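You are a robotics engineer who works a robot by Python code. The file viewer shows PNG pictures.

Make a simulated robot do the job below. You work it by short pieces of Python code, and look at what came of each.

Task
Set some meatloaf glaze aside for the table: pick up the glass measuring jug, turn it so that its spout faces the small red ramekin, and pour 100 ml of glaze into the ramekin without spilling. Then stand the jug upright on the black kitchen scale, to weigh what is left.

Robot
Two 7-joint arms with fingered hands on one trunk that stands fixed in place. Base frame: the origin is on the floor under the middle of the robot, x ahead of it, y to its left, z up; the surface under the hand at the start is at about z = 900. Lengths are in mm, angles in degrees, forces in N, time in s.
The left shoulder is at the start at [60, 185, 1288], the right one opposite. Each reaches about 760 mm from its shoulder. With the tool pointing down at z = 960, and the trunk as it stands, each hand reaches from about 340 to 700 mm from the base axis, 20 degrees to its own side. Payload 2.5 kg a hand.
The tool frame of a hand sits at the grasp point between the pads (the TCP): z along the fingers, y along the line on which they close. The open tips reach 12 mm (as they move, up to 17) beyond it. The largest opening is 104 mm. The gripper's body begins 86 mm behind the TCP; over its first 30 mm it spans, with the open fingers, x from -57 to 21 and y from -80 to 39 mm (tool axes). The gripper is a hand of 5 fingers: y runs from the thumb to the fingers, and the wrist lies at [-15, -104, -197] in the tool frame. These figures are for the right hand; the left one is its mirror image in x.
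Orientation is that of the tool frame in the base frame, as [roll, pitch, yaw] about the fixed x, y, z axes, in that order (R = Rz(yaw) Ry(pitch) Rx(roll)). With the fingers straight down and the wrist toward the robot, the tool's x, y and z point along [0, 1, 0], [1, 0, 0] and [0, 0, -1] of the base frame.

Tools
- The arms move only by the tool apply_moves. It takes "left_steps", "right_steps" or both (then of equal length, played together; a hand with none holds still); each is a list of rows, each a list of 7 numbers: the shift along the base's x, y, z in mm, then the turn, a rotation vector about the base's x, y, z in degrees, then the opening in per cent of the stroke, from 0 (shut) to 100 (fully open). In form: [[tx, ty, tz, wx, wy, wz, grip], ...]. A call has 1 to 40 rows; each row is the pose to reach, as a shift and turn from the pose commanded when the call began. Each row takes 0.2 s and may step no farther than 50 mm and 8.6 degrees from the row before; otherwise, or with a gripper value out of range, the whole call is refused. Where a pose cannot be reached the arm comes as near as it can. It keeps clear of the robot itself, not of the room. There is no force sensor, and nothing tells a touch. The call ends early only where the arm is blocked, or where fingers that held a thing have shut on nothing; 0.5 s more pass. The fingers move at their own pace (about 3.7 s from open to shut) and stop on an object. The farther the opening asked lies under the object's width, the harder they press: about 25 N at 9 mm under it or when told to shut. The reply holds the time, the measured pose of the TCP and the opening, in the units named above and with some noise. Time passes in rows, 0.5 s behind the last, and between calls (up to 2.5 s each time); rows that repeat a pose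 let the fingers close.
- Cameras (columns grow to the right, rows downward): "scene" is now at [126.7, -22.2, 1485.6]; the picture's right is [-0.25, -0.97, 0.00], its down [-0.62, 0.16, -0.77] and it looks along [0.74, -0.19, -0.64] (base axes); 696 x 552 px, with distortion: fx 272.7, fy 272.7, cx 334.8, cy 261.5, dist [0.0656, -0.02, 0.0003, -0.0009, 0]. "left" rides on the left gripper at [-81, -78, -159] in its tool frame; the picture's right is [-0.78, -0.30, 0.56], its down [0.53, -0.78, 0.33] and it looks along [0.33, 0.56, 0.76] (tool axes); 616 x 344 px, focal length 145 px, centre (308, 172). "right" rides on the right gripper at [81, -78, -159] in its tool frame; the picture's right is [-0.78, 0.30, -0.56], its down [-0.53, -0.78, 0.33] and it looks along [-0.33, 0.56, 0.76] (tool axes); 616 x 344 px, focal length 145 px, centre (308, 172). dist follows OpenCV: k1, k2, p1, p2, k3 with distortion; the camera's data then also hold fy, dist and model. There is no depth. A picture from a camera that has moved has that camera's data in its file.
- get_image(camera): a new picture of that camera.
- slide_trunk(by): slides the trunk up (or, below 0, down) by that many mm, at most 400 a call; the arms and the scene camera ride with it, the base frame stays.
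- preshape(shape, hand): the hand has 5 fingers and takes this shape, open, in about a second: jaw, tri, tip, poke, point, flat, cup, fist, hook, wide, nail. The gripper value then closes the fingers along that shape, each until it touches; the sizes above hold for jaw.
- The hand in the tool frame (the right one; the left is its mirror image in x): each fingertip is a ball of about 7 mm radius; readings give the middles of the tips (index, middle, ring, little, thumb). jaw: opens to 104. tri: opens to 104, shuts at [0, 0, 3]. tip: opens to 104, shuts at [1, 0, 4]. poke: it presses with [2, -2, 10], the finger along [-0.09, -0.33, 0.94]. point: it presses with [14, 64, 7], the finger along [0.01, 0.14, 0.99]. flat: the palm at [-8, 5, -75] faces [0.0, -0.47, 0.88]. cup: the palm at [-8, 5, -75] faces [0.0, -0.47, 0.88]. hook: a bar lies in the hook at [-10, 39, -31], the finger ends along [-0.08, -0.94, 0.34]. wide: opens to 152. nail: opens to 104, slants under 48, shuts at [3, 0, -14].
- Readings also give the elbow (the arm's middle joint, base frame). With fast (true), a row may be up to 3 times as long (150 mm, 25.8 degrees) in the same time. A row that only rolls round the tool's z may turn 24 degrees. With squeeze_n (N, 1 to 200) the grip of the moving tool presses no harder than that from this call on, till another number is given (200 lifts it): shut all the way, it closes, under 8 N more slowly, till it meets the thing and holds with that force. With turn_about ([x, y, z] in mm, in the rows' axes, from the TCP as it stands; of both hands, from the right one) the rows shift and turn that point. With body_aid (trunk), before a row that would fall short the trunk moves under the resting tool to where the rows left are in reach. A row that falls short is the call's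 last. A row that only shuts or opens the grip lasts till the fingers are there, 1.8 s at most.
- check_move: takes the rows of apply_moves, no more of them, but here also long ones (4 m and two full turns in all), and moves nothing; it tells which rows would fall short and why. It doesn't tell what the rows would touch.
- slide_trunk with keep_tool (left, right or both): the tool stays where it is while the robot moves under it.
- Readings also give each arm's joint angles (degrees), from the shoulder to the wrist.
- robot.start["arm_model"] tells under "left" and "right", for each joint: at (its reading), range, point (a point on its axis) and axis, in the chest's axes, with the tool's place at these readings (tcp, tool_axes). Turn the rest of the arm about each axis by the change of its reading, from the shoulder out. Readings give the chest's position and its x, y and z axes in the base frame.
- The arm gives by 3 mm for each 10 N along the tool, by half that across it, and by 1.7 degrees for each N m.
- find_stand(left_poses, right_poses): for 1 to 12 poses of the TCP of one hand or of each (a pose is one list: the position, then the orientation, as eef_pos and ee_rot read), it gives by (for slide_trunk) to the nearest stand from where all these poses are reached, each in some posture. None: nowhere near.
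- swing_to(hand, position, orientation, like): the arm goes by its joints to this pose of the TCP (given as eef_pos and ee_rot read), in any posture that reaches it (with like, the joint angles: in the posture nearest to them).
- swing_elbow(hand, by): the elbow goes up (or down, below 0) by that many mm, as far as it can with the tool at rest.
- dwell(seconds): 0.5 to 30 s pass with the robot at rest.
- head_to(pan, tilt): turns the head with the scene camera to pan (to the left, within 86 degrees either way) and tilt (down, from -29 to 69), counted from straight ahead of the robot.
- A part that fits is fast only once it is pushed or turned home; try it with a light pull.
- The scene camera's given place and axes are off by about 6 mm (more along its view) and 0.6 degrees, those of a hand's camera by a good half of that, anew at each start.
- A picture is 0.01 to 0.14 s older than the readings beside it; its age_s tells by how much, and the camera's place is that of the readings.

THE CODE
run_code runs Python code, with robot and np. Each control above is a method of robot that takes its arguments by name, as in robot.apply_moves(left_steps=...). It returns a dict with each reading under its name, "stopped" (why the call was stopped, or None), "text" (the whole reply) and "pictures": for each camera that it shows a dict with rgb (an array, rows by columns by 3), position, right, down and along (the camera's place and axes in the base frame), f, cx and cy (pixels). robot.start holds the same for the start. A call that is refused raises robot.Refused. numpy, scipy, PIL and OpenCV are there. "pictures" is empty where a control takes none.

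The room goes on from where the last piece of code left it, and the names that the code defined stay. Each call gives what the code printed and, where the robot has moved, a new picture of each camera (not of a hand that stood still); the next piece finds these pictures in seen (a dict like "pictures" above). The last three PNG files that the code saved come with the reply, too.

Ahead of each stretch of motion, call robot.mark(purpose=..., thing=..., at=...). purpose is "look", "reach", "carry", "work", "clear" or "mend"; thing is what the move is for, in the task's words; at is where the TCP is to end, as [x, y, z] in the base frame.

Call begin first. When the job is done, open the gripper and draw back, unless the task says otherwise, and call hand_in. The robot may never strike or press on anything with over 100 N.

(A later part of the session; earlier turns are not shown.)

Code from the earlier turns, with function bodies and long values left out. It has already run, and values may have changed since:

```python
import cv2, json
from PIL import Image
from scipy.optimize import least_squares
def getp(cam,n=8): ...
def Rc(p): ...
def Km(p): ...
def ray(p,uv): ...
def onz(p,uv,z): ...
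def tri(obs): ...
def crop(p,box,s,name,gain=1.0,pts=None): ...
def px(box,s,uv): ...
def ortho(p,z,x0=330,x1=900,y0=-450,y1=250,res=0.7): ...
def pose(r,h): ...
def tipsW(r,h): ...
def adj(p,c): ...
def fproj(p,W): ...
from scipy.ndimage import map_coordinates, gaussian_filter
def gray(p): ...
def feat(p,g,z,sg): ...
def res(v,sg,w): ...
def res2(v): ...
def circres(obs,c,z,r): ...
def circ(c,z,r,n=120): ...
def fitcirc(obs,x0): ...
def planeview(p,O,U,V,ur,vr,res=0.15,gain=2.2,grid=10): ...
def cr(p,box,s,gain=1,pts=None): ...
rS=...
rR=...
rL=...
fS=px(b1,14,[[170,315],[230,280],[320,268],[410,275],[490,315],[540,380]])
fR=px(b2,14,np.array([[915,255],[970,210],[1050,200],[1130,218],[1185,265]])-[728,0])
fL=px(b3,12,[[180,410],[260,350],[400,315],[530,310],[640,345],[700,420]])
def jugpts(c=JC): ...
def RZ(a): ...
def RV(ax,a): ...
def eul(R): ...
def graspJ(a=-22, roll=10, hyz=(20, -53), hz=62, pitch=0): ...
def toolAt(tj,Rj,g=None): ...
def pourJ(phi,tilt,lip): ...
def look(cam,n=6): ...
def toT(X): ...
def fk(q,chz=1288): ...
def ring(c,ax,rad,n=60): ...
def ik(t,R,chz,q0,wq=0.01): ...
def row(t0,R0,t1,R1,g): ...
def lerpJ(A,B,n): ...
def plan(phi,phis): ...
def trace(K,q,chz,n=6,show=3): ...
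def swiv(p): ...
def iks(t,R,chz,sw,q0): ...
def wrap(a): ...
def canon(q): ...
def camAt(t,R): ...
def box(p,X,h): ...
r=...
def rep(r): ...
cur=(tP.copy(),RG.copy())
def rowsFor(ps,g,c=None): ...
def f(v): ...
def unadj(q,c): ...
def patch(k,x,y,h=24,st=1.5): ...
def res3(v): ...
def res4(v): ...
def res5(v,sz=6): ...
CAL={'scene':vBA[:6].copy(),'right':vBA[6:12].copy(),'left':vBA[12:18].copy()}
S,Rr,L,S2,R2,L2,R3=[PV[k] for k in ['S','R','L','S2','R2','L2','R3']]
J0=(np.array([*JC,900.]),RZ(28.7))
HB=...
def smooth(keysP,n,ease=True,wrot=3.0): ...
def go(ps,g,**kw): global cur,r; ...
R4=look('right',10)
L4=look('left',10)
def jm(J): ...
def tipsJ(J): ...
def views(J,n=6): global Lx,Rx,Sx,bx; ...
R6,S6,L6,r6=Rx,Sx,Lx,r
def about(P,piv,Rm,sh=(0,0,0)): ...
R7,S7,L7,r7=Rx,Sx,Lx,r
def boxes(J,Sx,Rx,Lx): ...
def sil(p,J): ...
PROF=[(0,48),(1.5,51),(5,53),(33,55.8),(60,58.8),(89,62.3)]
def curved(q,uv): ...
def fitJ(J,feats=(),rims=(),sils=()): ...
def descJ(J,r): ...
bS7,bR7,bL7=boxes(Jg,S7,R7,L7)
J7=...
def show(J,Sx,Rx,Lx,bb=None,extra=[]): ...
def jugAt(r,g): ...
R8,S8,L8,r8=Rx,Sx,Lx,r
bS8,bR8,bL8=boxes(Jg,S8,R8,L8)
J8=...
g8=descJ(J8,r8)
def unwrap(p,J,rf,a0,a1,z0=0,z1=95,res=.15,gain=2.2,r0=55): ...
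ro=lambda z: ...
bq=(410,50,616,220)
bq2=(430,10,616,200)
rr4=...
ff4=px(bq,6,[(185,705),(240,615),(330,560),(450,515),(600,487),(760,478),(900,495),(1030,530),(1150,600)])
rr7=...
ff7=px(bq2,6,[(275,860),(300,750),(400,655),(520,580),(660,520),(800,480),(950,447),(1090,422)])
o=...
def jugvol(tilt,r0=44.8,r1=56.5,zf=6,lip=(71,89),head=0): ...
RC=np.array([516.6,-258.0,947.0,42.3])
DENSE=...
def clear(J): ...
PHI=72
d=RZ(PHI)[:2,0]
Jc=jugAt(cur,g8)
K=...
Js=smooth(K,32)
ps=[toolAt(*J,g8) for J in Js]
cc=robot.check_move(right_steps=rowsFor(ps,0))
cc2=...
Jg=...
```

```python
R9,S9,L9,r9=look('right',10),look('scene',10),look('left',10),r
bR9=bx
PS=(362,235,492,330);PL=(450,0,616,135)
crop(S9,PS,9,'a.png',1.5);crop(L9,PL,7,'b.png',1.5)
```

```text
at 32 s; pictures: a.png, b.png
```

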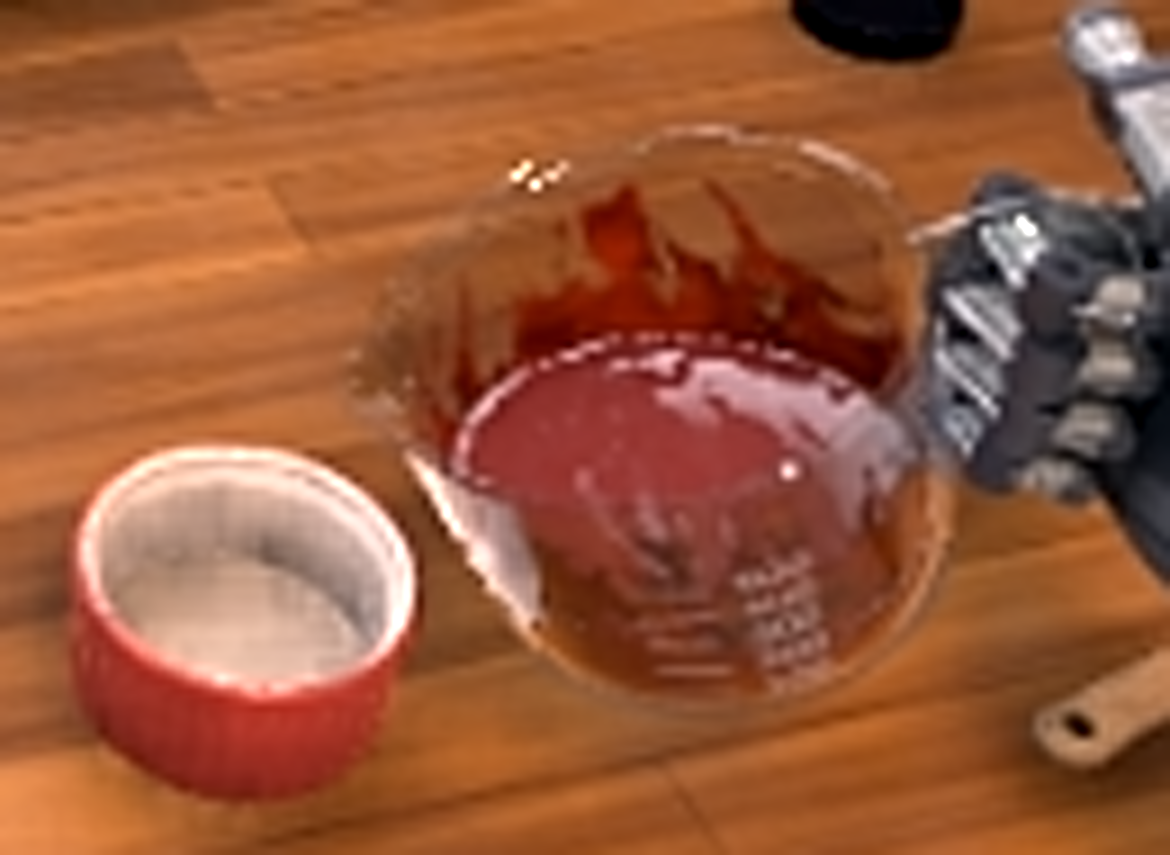

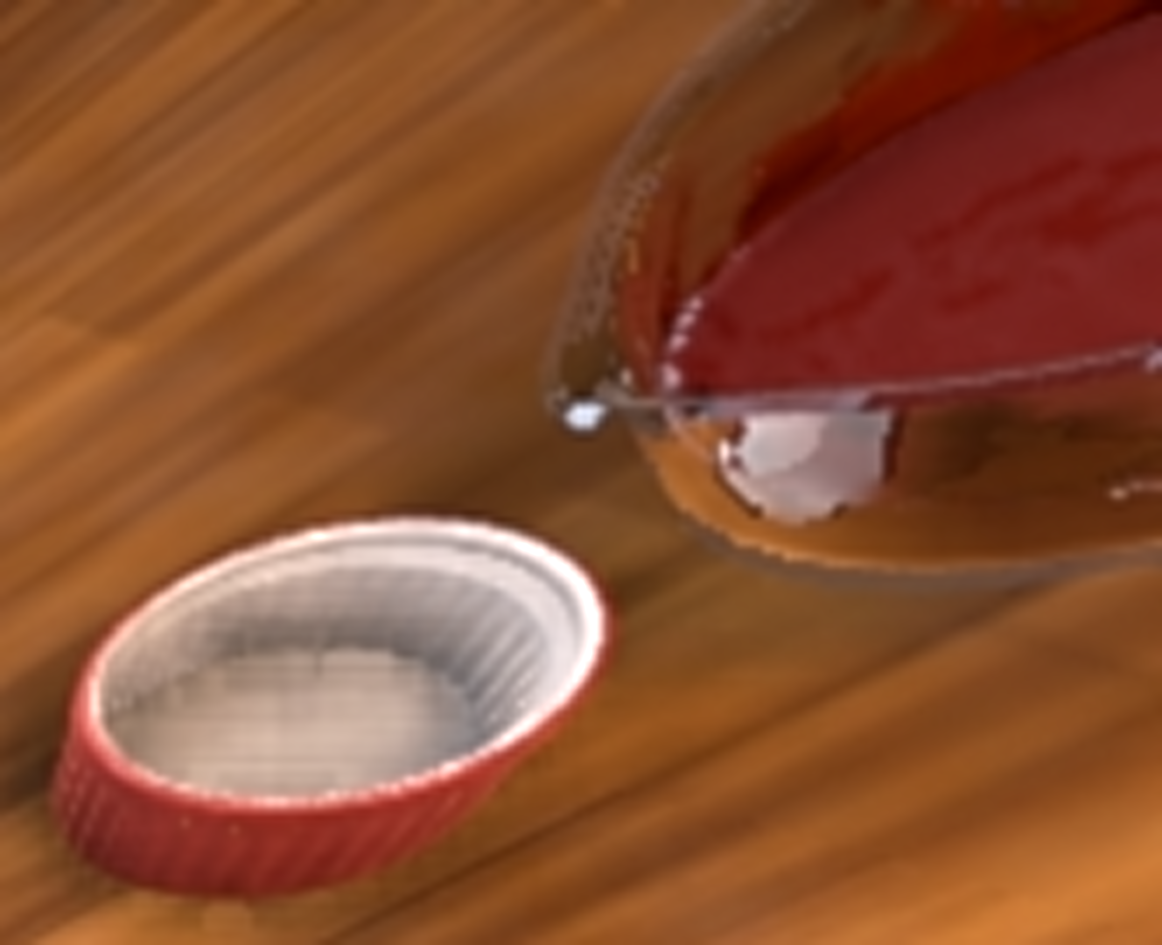

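```python
J9=fitJ(Jg,[(R9,n,px(bR9,7,a)) for n,a in [('F1',(338,622)),('F2',(313,723)),('F3',(372,492)),('F6',(305,855)),('F5',(360,360))]]+[(S9,'F3',px(PS,9,(463,278))),(S9,'F4',px(PS,9,(625,190))),(S9,'F5',px(PS,9,(905,250)))],
 [(R9,px(bR9,7,[(340,280),(325,440),(255,770),(235,900)])),(L9,px(PL,7,[(760,5),(690,75),(640,140),(850,395),(1000,377),(1150,352)])),(S9,px(PS,9,[(530,175),(650,142),(720,130),(820,152),(885,187),(790,468),(700,497),(560,500),(430,245)]))],
 [(R9,px(bR9,7,[(862,800),(835,880),(780,935),(700,957),(560,957),(400,950)])),(L9,px(PL,7,[(680,525),(760,572),(900,592),(1100,575)])),(S9,px(PS,9,[(440,520),(520,635),(600,700),(720,720),(840,690),(920,605),(952,500)]))])
g9=descJ(J9,r9)
X,e=tri([(S9,px(PS,9,(350,385))),(L9,px(PL,7,(556,412)))]);print('spout tip',X,e,(X-J9[0])@J9[1])
rmS=px(PS,9,[(85,555),(110,490),(170,456),(240,451),(320,475),(385,525),(408,585),(385,642),(330,678),(265,690),(190,677),(120,628)])
rmL=px(PL,7,[(95,700),(130,635),(220,572),(320,535),(420,522),(520,540),(590,595),(590,665),(520,735),(420,782),(290,802),(170,787),(110,745)])
print('ramekin',fitcirc([(S9,rmS),(L9,rmL)],[517,-258,947,42]))
for p,a in [(S9,rmS),(L9,rmL)]: print(least_squares(lambda v:circres([(p,a)],v[:2],947,v[2]),[517,-258,42],diff_step=1e-4).x)
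def surf(J,zl,r0,sl,n=361):
    th=np.linspace(0,2*np.pi,n)[:-1];a=J[1][2,0]*np.cos(th)+J[1][2,1]*np.sin(th)
    z=(zl-J[0][2]-a*r0)/(J[1][2,2]+a*sl);rr=r0+sl*z
    return np.c_[rr*np.cos(th),rr*np.sin(th),z]@J[1].T+J[0]
lS=px(PS,9,[(458,450),(490,400),(550,360),(650,338),(750,345),(850,388),(915,445)])
lL=px(PL,7,[(668,370),(690,305),(750,240),(870,155),(1000,85),(1150,15),(690,425),(740,490)])
lR=px(bR9,7,[(550,410),(510,480),(480,590),(470,720),(490,830),(775,630),(750,760),(705,850)])
o=least_squares(lambda v:np.concatenate([curved(fproj(p,surf(J9,v[0],v[1],v[2]/100)),a) for p,a in [(S9,lS),(L9,lL),(R9,lR)]]),[988,46,10],diff_step=1e-4,loss='soft_l1');print(o.x,np.round(o.fun,1))
def volBelow(J,zl,r0,sl,zf=5):
    zs=np.linspace(zf,90,200);rr=r0+sl*zs;h=np.hypot(J[1][2,0],J[1][2,1])+1e-6
    q=np.clip((J[0][2]+J[1][2,2]*zs-zl)/h/rr,-1,1);return np.trapezoid(rr**2*(np.arccos(q)-q*np.sqrt(1-q*q)),zs)/1000
LQ9=o.x.copy();print('level on axis',(o.x[0]-J9[0][2])/J9[1][2,2],'vol',volBelow(J9,o.x[0],o.x[1],o.x[2]/100))
ov=jm(J9)+[(surf(J9,o.x[0],o.x[1],o.x[2]/100,100),(0,255,255))]
crop(S9,PS,9,'a.png',1.5,ov);crop(L9,PL,7,'b.png',1.5,ov);crop(R9,bR9,7,'c.png',1.5,ov)
```

```text
rms 0.86 sd [0.5 0.6 0.6 0.5 0.7 0.9]
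jug pos [ 479.5 -367.4  955.9] az 74.5 tilt 24.1 side 2.0 lowest 936.3 lip [ 508.8 -268.7 1007.3]
 rel. to grasp [ 3.3 33.7  2.8]
 handle x,s,n [[5.0, 14.0, 63.0], [15.0, 13.0, 46.0], [17.0, 12.0, 33.0], [4.0, 11.0, 19.0], [-15.0, 10.0, 11.0], [-30.0, 9.0, 4.0]]
 tips in jug [[-106.0, 12.0, 61.0], [-99.0, 13.0, 45.0], [-92.0, 15.0, 29.0], [-84.0, 14.0, 13.0], [-123.0, -47.0, 88.0]]
spout tip [ 512.67137375 -274.4403444  1006.94029352] [array([-0.49,  1.05]), array([ 1.12, -2.18])] [68.98503168 -5.25575404 86.96278963]
ramekin (array([ 515.1, -256.3,  947.7,   41.4]), np.float64(0.3))
[ 516.08559493 -257.24086698   41.5068581 ]
[ 515.15242103 -256.54680772   41.48079243]
[982.4670743   47.58622849  11.8781985 ] [ 1.8  2.1  0.7 -1.2 -2.8 -3.4 -3.6 -0.3  0.3  0.5 -0.  -1.  -3.1 -1.4 -6.  -1.3  1.2  4.6  6.4  5.4  4.7  2.1 -0.1]
level on axis 29.128014643442885 vol 191.63641272524777
at 32 s; pictures: a.png, b.png, c.png
```

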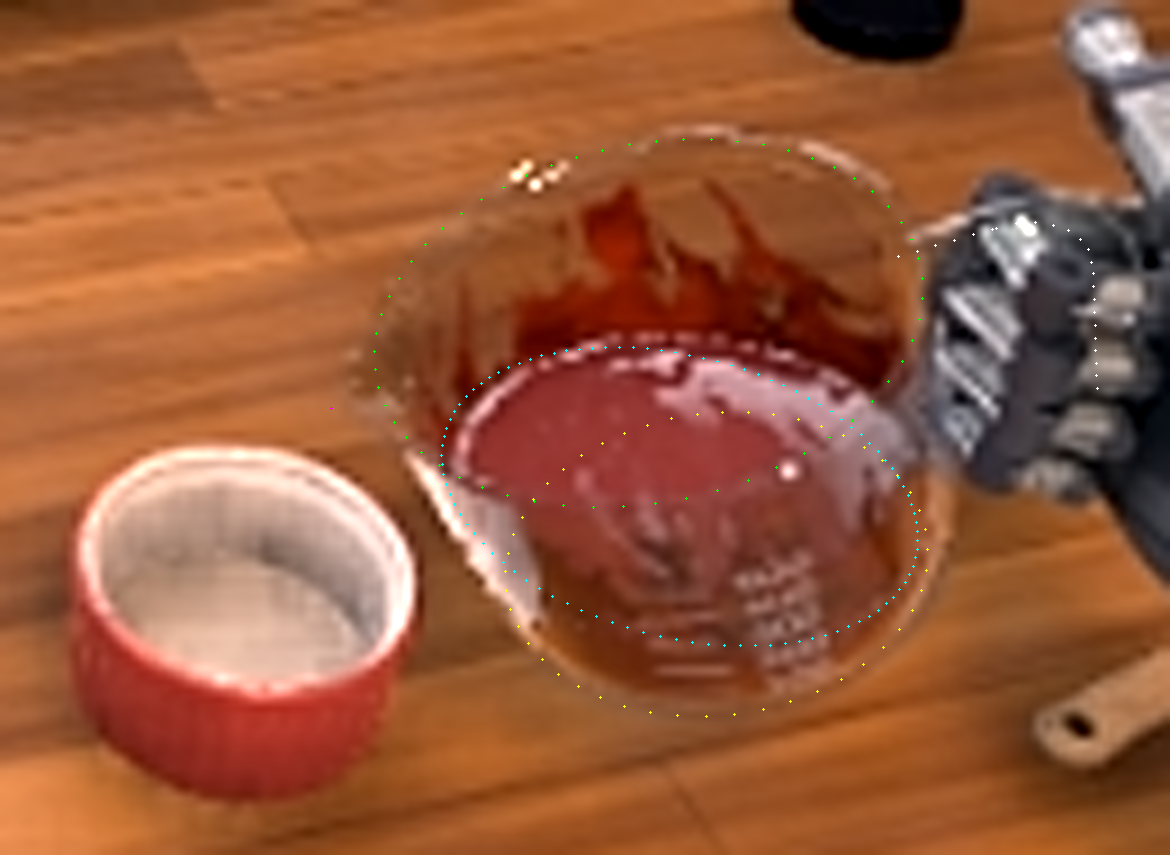

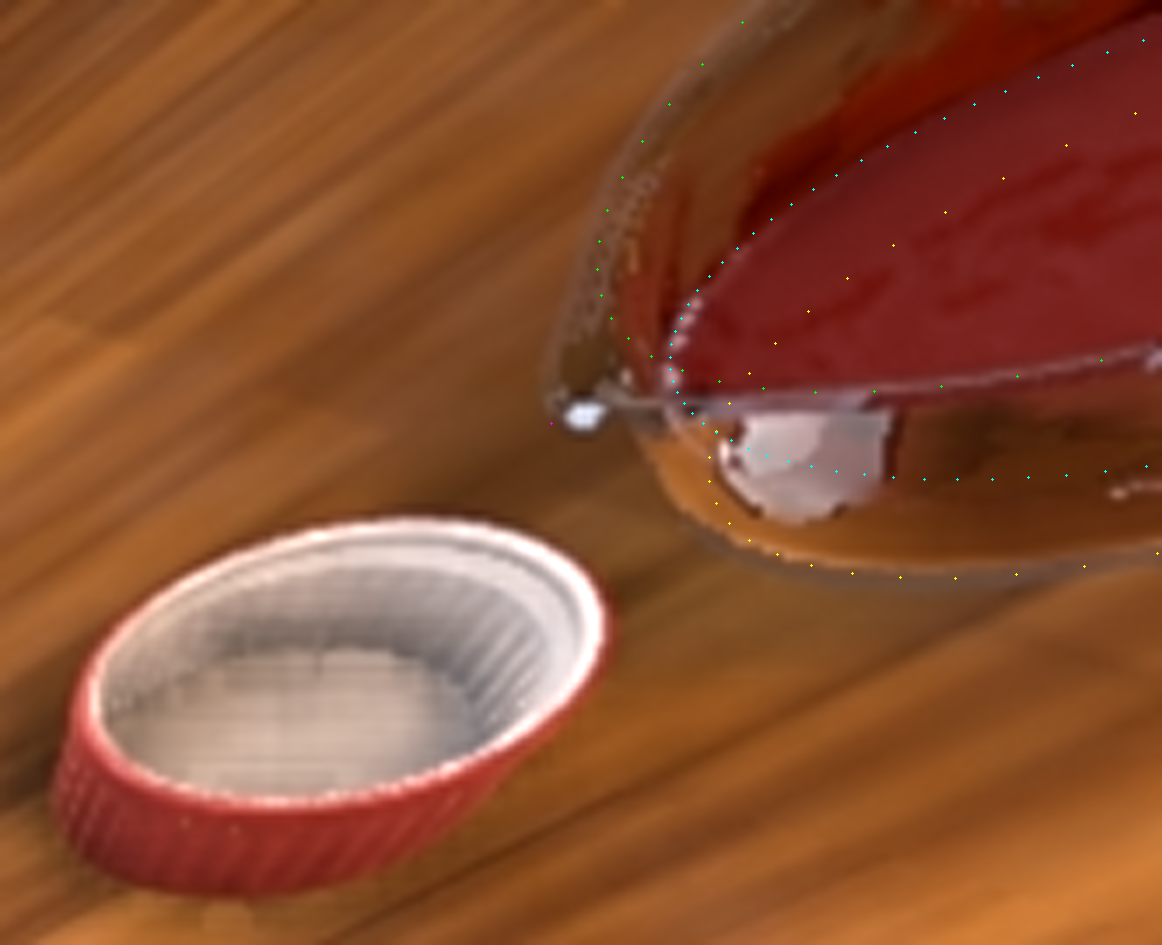

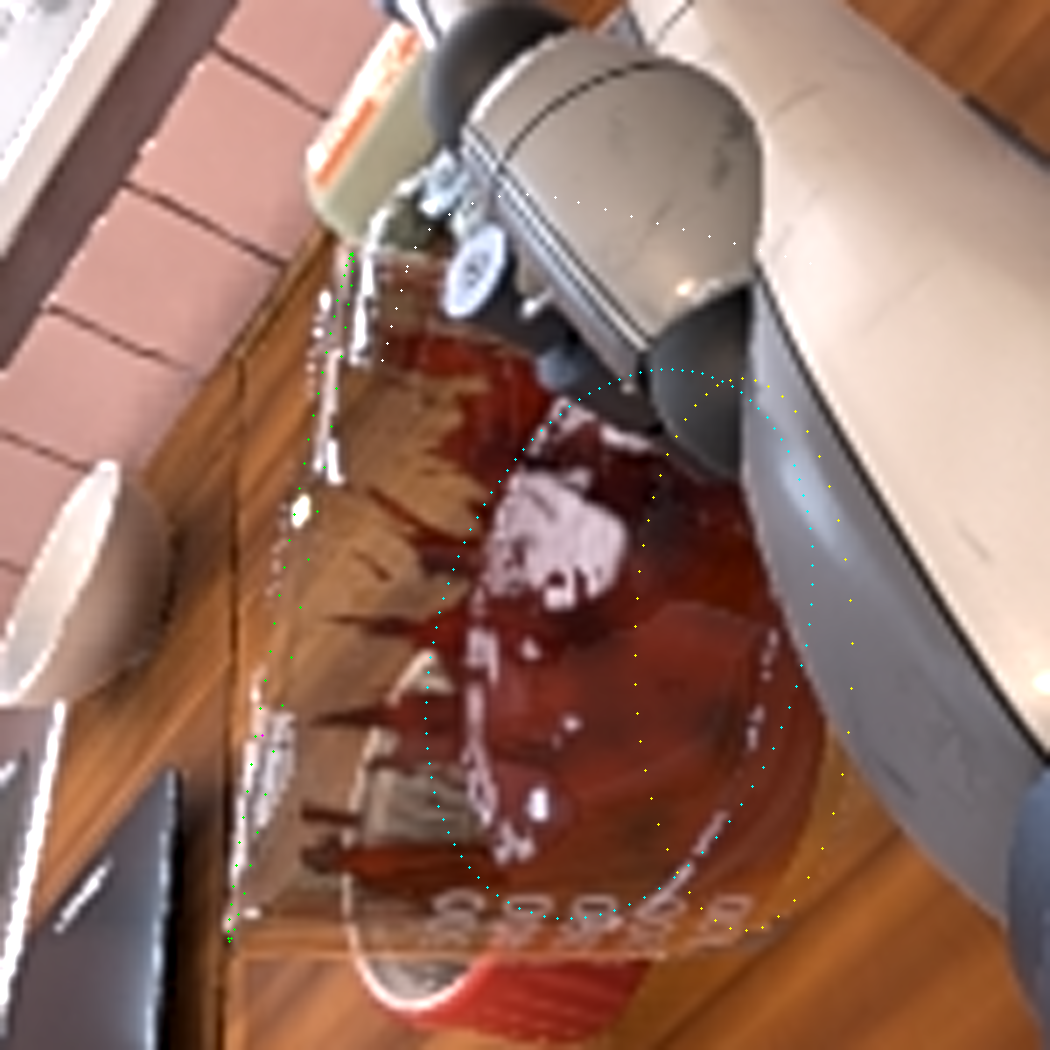

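```python
def surfJ(J,h,a,b_,r0,sl,n=361):
    th=np.linspace(0,2*np.pi,n)[:-1];k=np.tan(np.radians(a))*np.cos(th)+np.tan(np.radians(b_))*np.sin(th)
    z=(h+k*r0)/(1-k*sl);rr=r0+sl*z
    return np.c_[rr*np.cos(th),rr*np.sin(th),z]@J[1].T+J[0]
def fitsurf(J,obs,a0=15):
    o=least_squares(lambda v:np.concatenate([curved(fproj(p,surfJ(J,v[0],v[1],v[2]-10,v[3],.11)),a) for p,a in obs]),[32,a0,10,46],diff_step=1e-3,loss='soft_l1');x=o.x-[0,0,10,0];print(np.round(x,1),np.round(np.std(o.fun),2));return x
x9=fitsurf(J9,[(S9,lS),(L9,lL[:7]),(R9,lR)]);fitsurf(J9,[(R9,lR)]);fitsurf(J9,[(S9,lS),(L9,lL[:7])])
fitsurf(J8,[(R8,px(bR8,7,[(580,450),(540,520),(505,620),(493,740),(505,830),(530,890),(800,680),(772,800),(730,885),(670,945)])),(L8,px(bL8,7,[(250,350),(350,310),(440,315),(270,572),(350,550),(430,490)]))])
fitsurf(J7,[(R7,px(bR7,7,[(665,480),(625,550),(590,650),(580,750),(600,860),(878,690),(850,790),(800,880),(745,930)])),(L7,px(bL7,7,[(205,600),(320,490),(420,460),(300,702),(380,678),(450,625)]))])
Rn=look('right',8);Sn=look('scene',8)
ov=[(surfJ(J9,*x9,.11,100),(0,255,255))]
crop(Rn,bR9,7,'c.png',1.5,ov);crop(Sn,PS,9,'a.png',1.5,ov)
```

```text
[29.1 14.1 -3.7 49.3] 0.54
[29.2 13.9 -3.9 49.5] 0.19
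[35.9 13.3  4.4 49. ] 0.46
[29.2 15.9 -1.7 48.3] 0.46
[30.2 14.2 -2.4 50.1] 0.42
at 32 s; pictures: c.png, a.png
```

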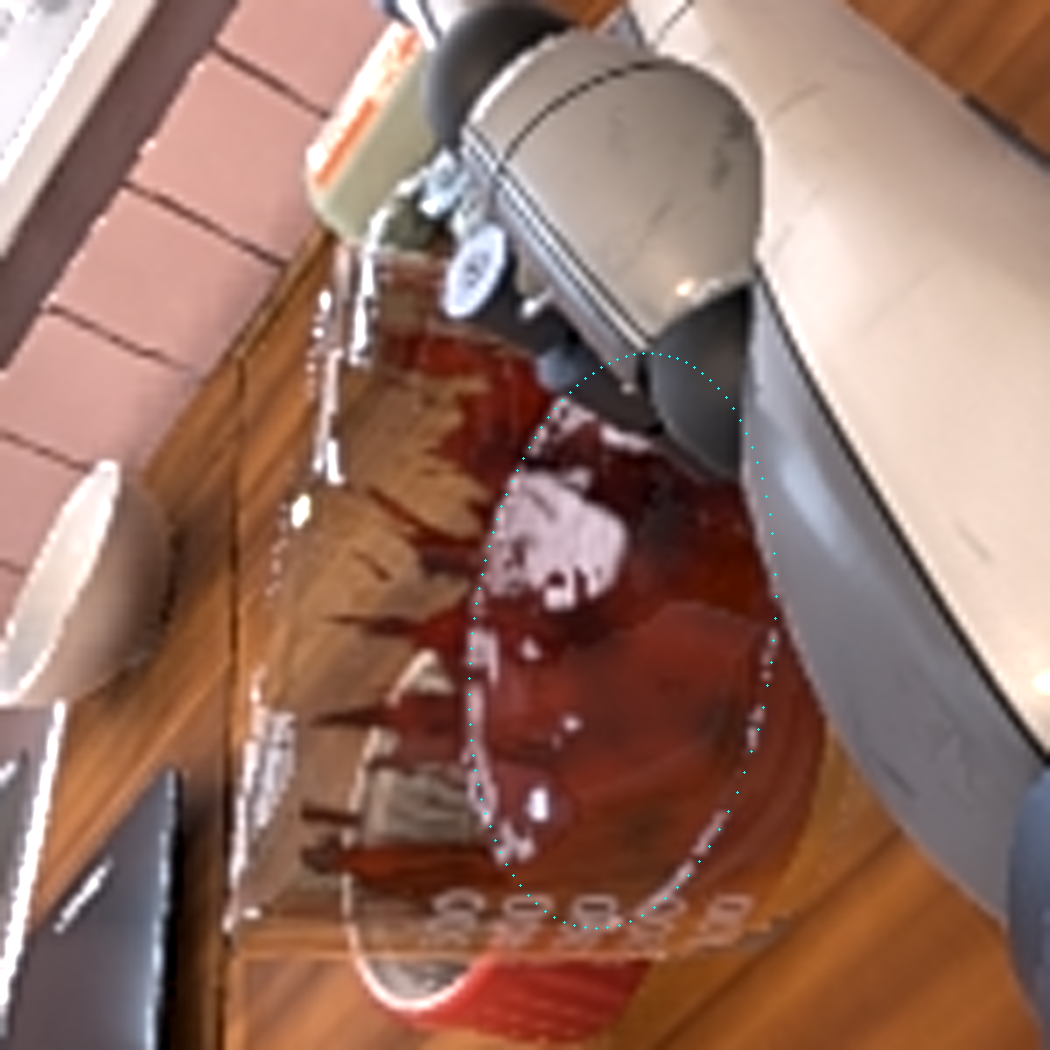

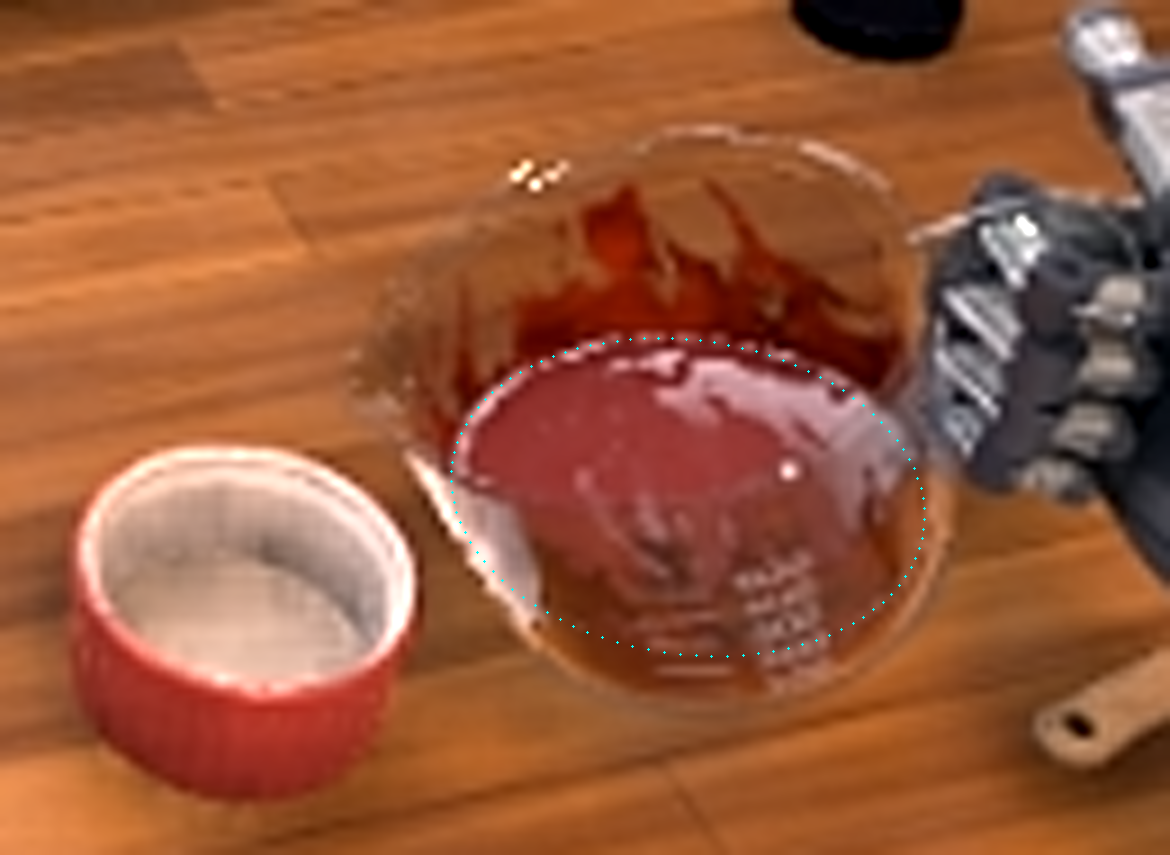

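```python
LIP=np.array([70.5,-2,88.]);RC=np.array([515.9,-257.2,947.2,42.3]);PHI=73.5;d=RZ(PHI)[:2,0];gP=g9
def lipAt(a): return np.array([*(RC[:2]-np.interp(a,[24,42,55,80],[17,11,9,9])*d),np.interp(a,[24,35,42,50,60,70,85],[1007,990,983,976,970,966,964])])
def PJ(a): return pourJ(PHI,a,lipAt(a))
print([(a,clear(PJ(a))) for a in range(24,90,6)])
print(robot.check_move(right_steps=rowsFor([toolAt(*PJ(a),gP) for a in range(26,92,2)],0))['text'].split('\n')[0])
rw=lambda z:37.4+(z-908.5)*0.05
def samp(p,W):
    uv=fproj(p,W);a=p['f64'] if 'f64' in p else p['rgb'].astype(float)
    return np.stack([map_coordinates(a[...,k],[uv[:,1],uv[:,0]],order=1,mode='nearest') for k in range(3)],-1)
def wallprof(p,az):
    zs=np.arange(895,946,.5);a=np.radians(az)
    c=samp(p,np.c_[RC[0]+rw(zs)*np.cos(a),RC[1]+rw(zs)*np.sin(a),zs]);return zs,c
zs,c=wallprof(S9,10);print(np.round(c[::8,1]/c[::8,0],2),np.round(c[::8,0]))
print(samp(S9,surfJ(J9,29,14,-3,25,.1,9)).round())
MOUTH=np.array([[RC[0]+x,RC[1]+y,946] for x in np.arange(-36,37,2.) for y in np.arange(-36,37,2.) if np.hypot(x,y)<36 and (x*.86-y*.52)<5])
def gauge(p):
    c=samp(p,MOUTH);red=np.mean(c[:,1]/c[:,0]<.62)
    lv=[]
    for az in range(-5,41,5):
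        zs,c=wallprof(p,az);k=(c[:,1]/c[:,0]<.62)|(c[:,2]>c[:,1]*1.04);k[zs>941]=False
        vis=np.linalg.norm(onz(p,fproj(p,np.c_[RC[0]+rw(zs)*np.cos(np.radians(az)),RC[1]+rw(zs)*np.sin(np.radians(az)),zs]),947)[:,:2]-RC[:2],axis=1)<39
        k&=vis;lv.append(zs[k].max() if k.any() else 895)
    z=np.median(lv);return round(red,2),z,round(max(0,np.pi*rw((z+908.5)/2)**2*(z-908.5)/1000))
print(gauge(S9))
```

```text
[(24, (15, 36)), (30, (14, 33)), (36, (13, 31)), (42, (12, 32)), (48, (13, 35)), (54, (13, 39)), (60, (14, 44)), (66, (16, 50)), (72, (13, 57)), (78, (12, 60)), (84, (11, 59))]
every row is in reach
[0.75 0.75 0.75 0.75 0.76 0.76 0.77 0.78 0.78 0.77 0.78 0.79 0.78] [140. 138. 133. 132. 128. 125. 134. 144. 154. 157. 168. 188. 184.]
[[113.  48.  41.]
 [103.  46.  33.]
 [ 96.  49.  39.]
 [ 88.  44.  31.]
 [ 96.  48.  41.]
 [112.  48.  45.]
 [116.  49.  45.]
 [118.  47.  41.]]
(np.float64(0.0), np.float64(895.0), 0)
at 32 s; pictures: scene
```

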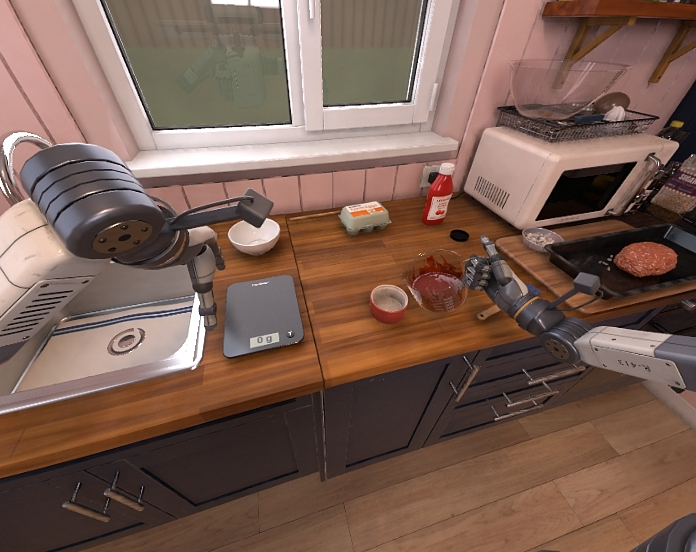

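```python
robot.mark(purpose='work',thing='pour 100 ml of glaze into the small red ramekin',at=[float(x) for x in np.round(toolAt(*PJ(62),gP)[0])])
Js=smooth([jugAt(cur,gP),PJ(31),PJ(37),PJ(44)],14)
go([toolAt(*J,gP) for J in Js],0);TILT=44
PS=(358,240,488,335)
def pv(n=6,ovl=True):
    global Sx,Rx,Lx,Jg
    Sx,Lx,Rx=look('scene',n),look('left',n),look('right',n);Jg=jugAt(r,gP)
    ov=jm(Jg) if ovl else None
    crop(Sx,PS,9,'a.png',1.3,ov);crop(Lx,PL,7,'b.png',1.3,ov);crop(Rx,(240,160,410,320),6,'c.png',1.3,ov);print(gauge(Sx))
pv()
```

```text
t 35.9 stopped None
right_eef_pos [501.9, -359.7, 1062.6]
right_ee_rot [153.4, -73.9, 76.1]
right_width 0.0
right_fingertips [[7.9, -1.8, -65.7], [-9.8, -2.5, -67.9], [-26.7, -4.7, -71.0], [-44.9, -2.8, -69.5], [38.9, 53.2, -43.4]]
right_joint angles [86.7, 91.3, -117.9, 99.0, -101.6, -23.9, -99.0]
right_elbow [71.3, -453.2, 1219.1]
chest position [-0.8, -0.6, 1228.4]
err [ 0.8 -1.   1.7] [ 0.14 -0.04 -0.03]
["right joints allow a turn about the tool's z of: [150.0, -90.0]"]
(np.float64(0.0), np.float64(895.0), 0)
at 37 s; pictures: scene, right, a.png, b.png, c.png
```

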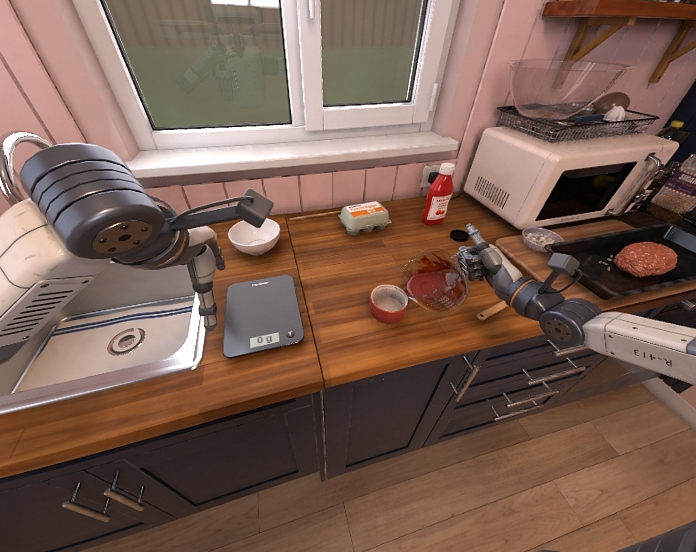

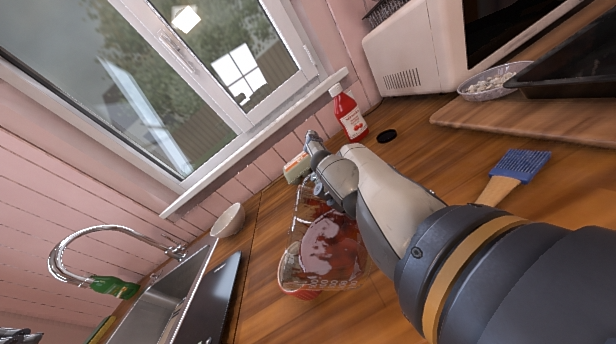

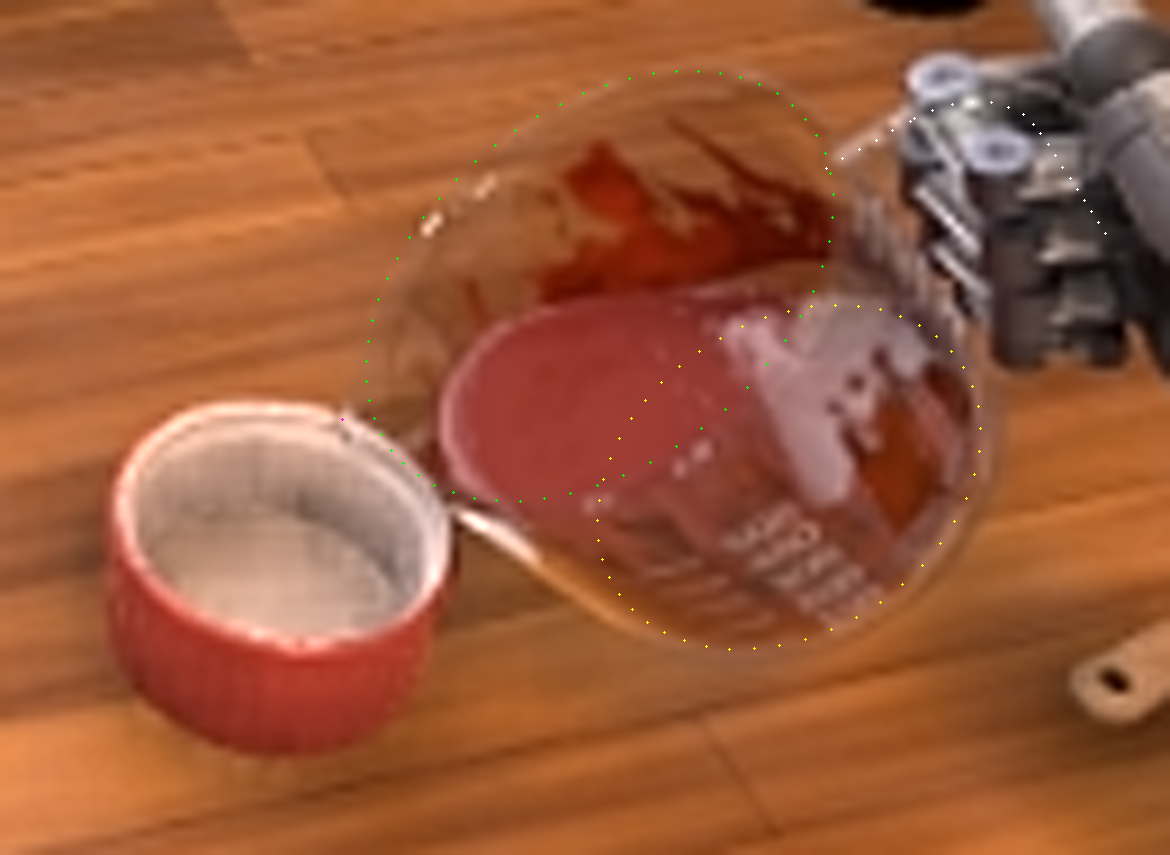

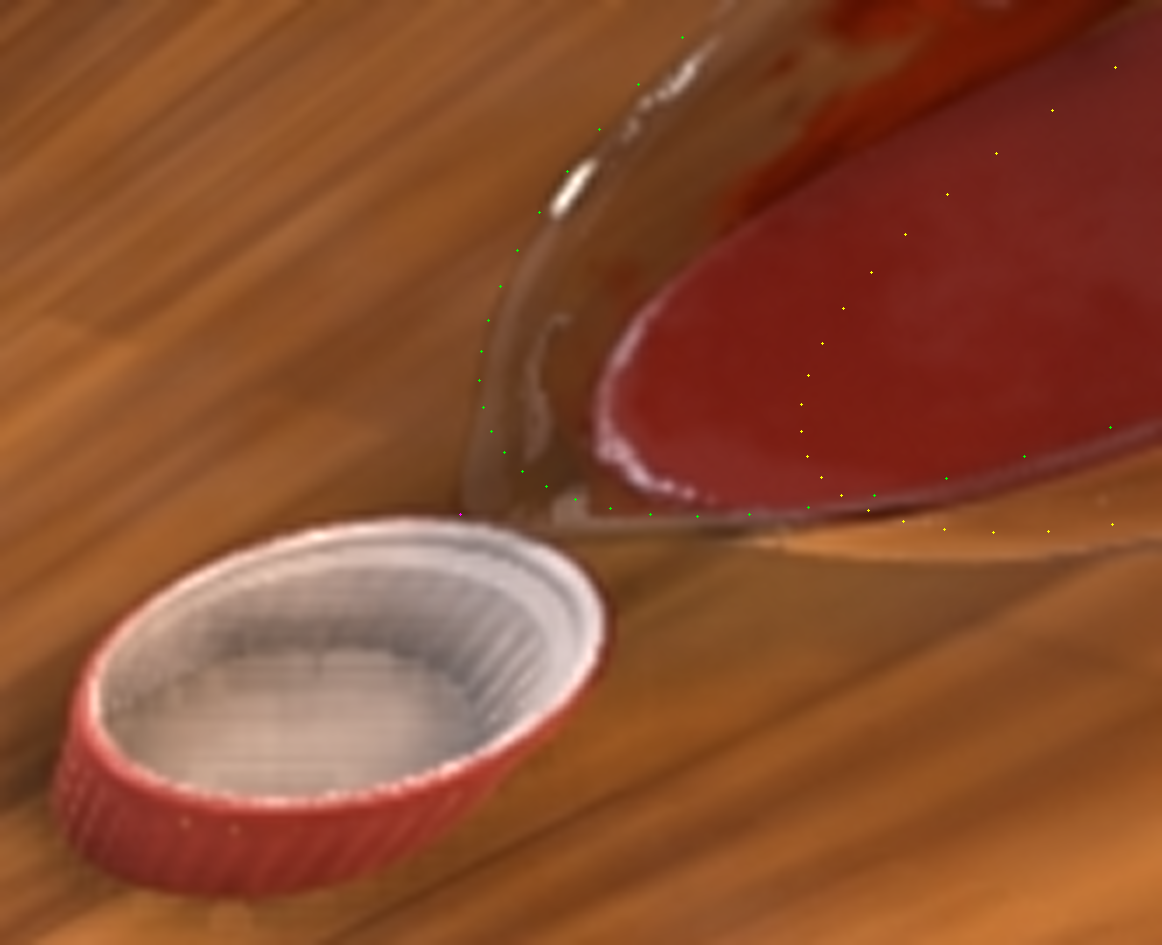

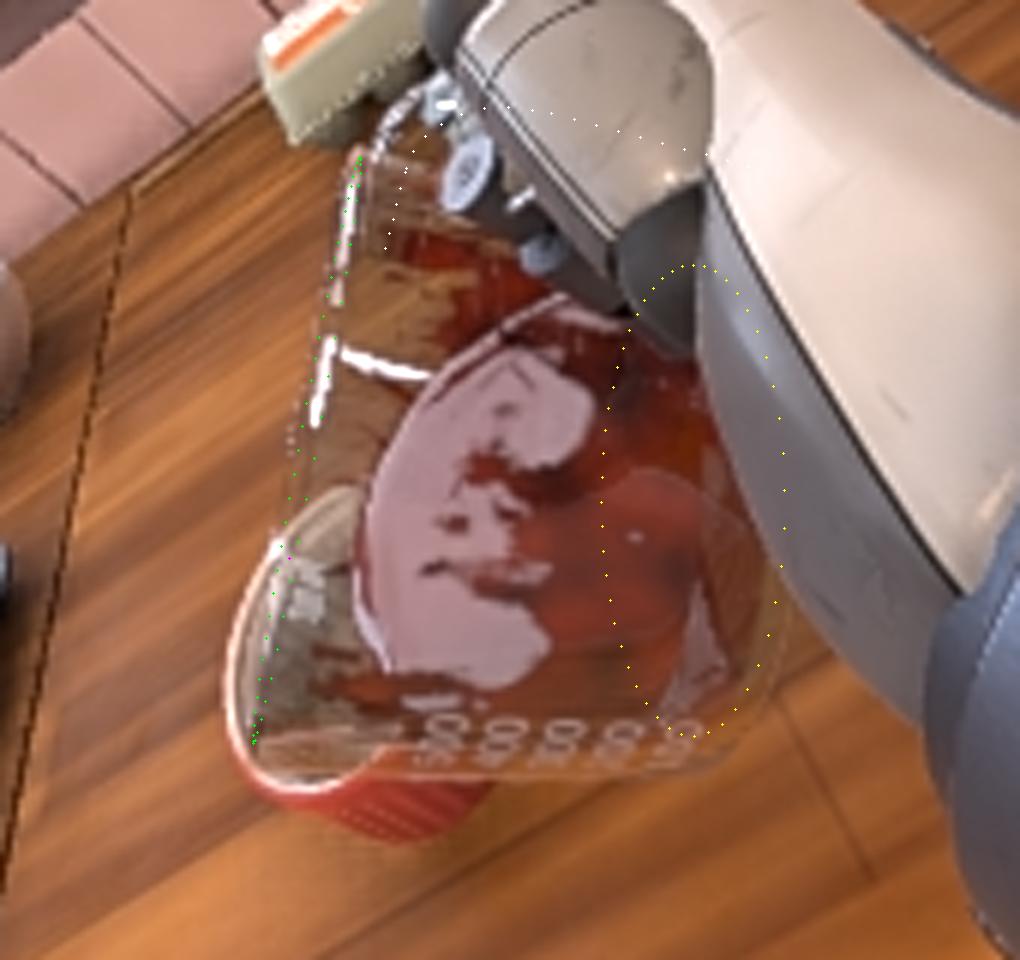

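```python
FR=[]
def snap():
    s=adj(robot.get_image(camera='scene')['pictures']['scene'],CAL['scene']);l=adj(robot.get_image(camera='left')['pictures']['left'],CAL['left'])
    g=gauge(s);FR.append((r['time'],TILT,s,l,g));print(r['time'],TILT,[float(x) for x in g],r['stopped'],r['right_joint angles']);return g
def tilt(a,n):
    global cur,r,TILT
    ps=[toolAt(*PJ(x),gP) for x in np.linspace(TILT,a,n+1)[1:]]
    r=robot.apply_moves(right_steps=rowsFor(ps,0));cur=ps[-1];TILT=a
def strip(fr,name):
    a=np.hstack([cr(f[2],(366,266,430,326),5) for f in fr]);b=np.hstack([cv2.resize(cr(f[3],(455,45,565,130),3),(320,247)) for f in fr])
    Image.fromarray(np.vstack([a,b])).save(name)
tilt(50,7);g=snap()
while g[0]<0.03 and TILT<58 and not r['stopped']:
    tilt(TILT+1.5,3);g=snap()
if g[2]>50: tilt(TILT-12,4);snap()
pv(3);strip(FR[-5:],'c.png')
```

```text
41.7 50 [0.0, 895.0, 0.0] None [88.4, 92.4, -115.6, 102.6, -93.4, -16.6, -112.5]
42.8 51.5 [0.0, 895.0, 0.0] None [88.9, 92.7, -114.8, 103.7, -89.2, -14.3, -118.1]
44.0 53.0 [0.0, 895.0, 0.0] None [89.1, 92.8, -114.3, 104.7, -84.3, -13.6, -124.1]
45.1 54.5 [0.0, 895.0, 0.0] None [89.3, 92.9, -113.5, 105.6, -78.0, -12.0, -131.6]
46.5 56.0 [0.0, 895.0, 0.0] None [88.6, 92.8, -112.2, 106.8, -67.7, -11.3, -143.3]
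47.8 57.5 [0.0, 895.0, 0.0] None [87.5, 92.8, -109.7, 107.7, -56.0, -10.0, -155.9]
49.8 59.0 [0.03, 895.0, 0.0] None [85.9, 92.7, -107.4, 108.1, -47.1, -9.6, -165.7]
(np.float64(0.03), np.float64(895.0), 0)
at 51 s; pictures: scene, right, a.png, b.png, c.png
```

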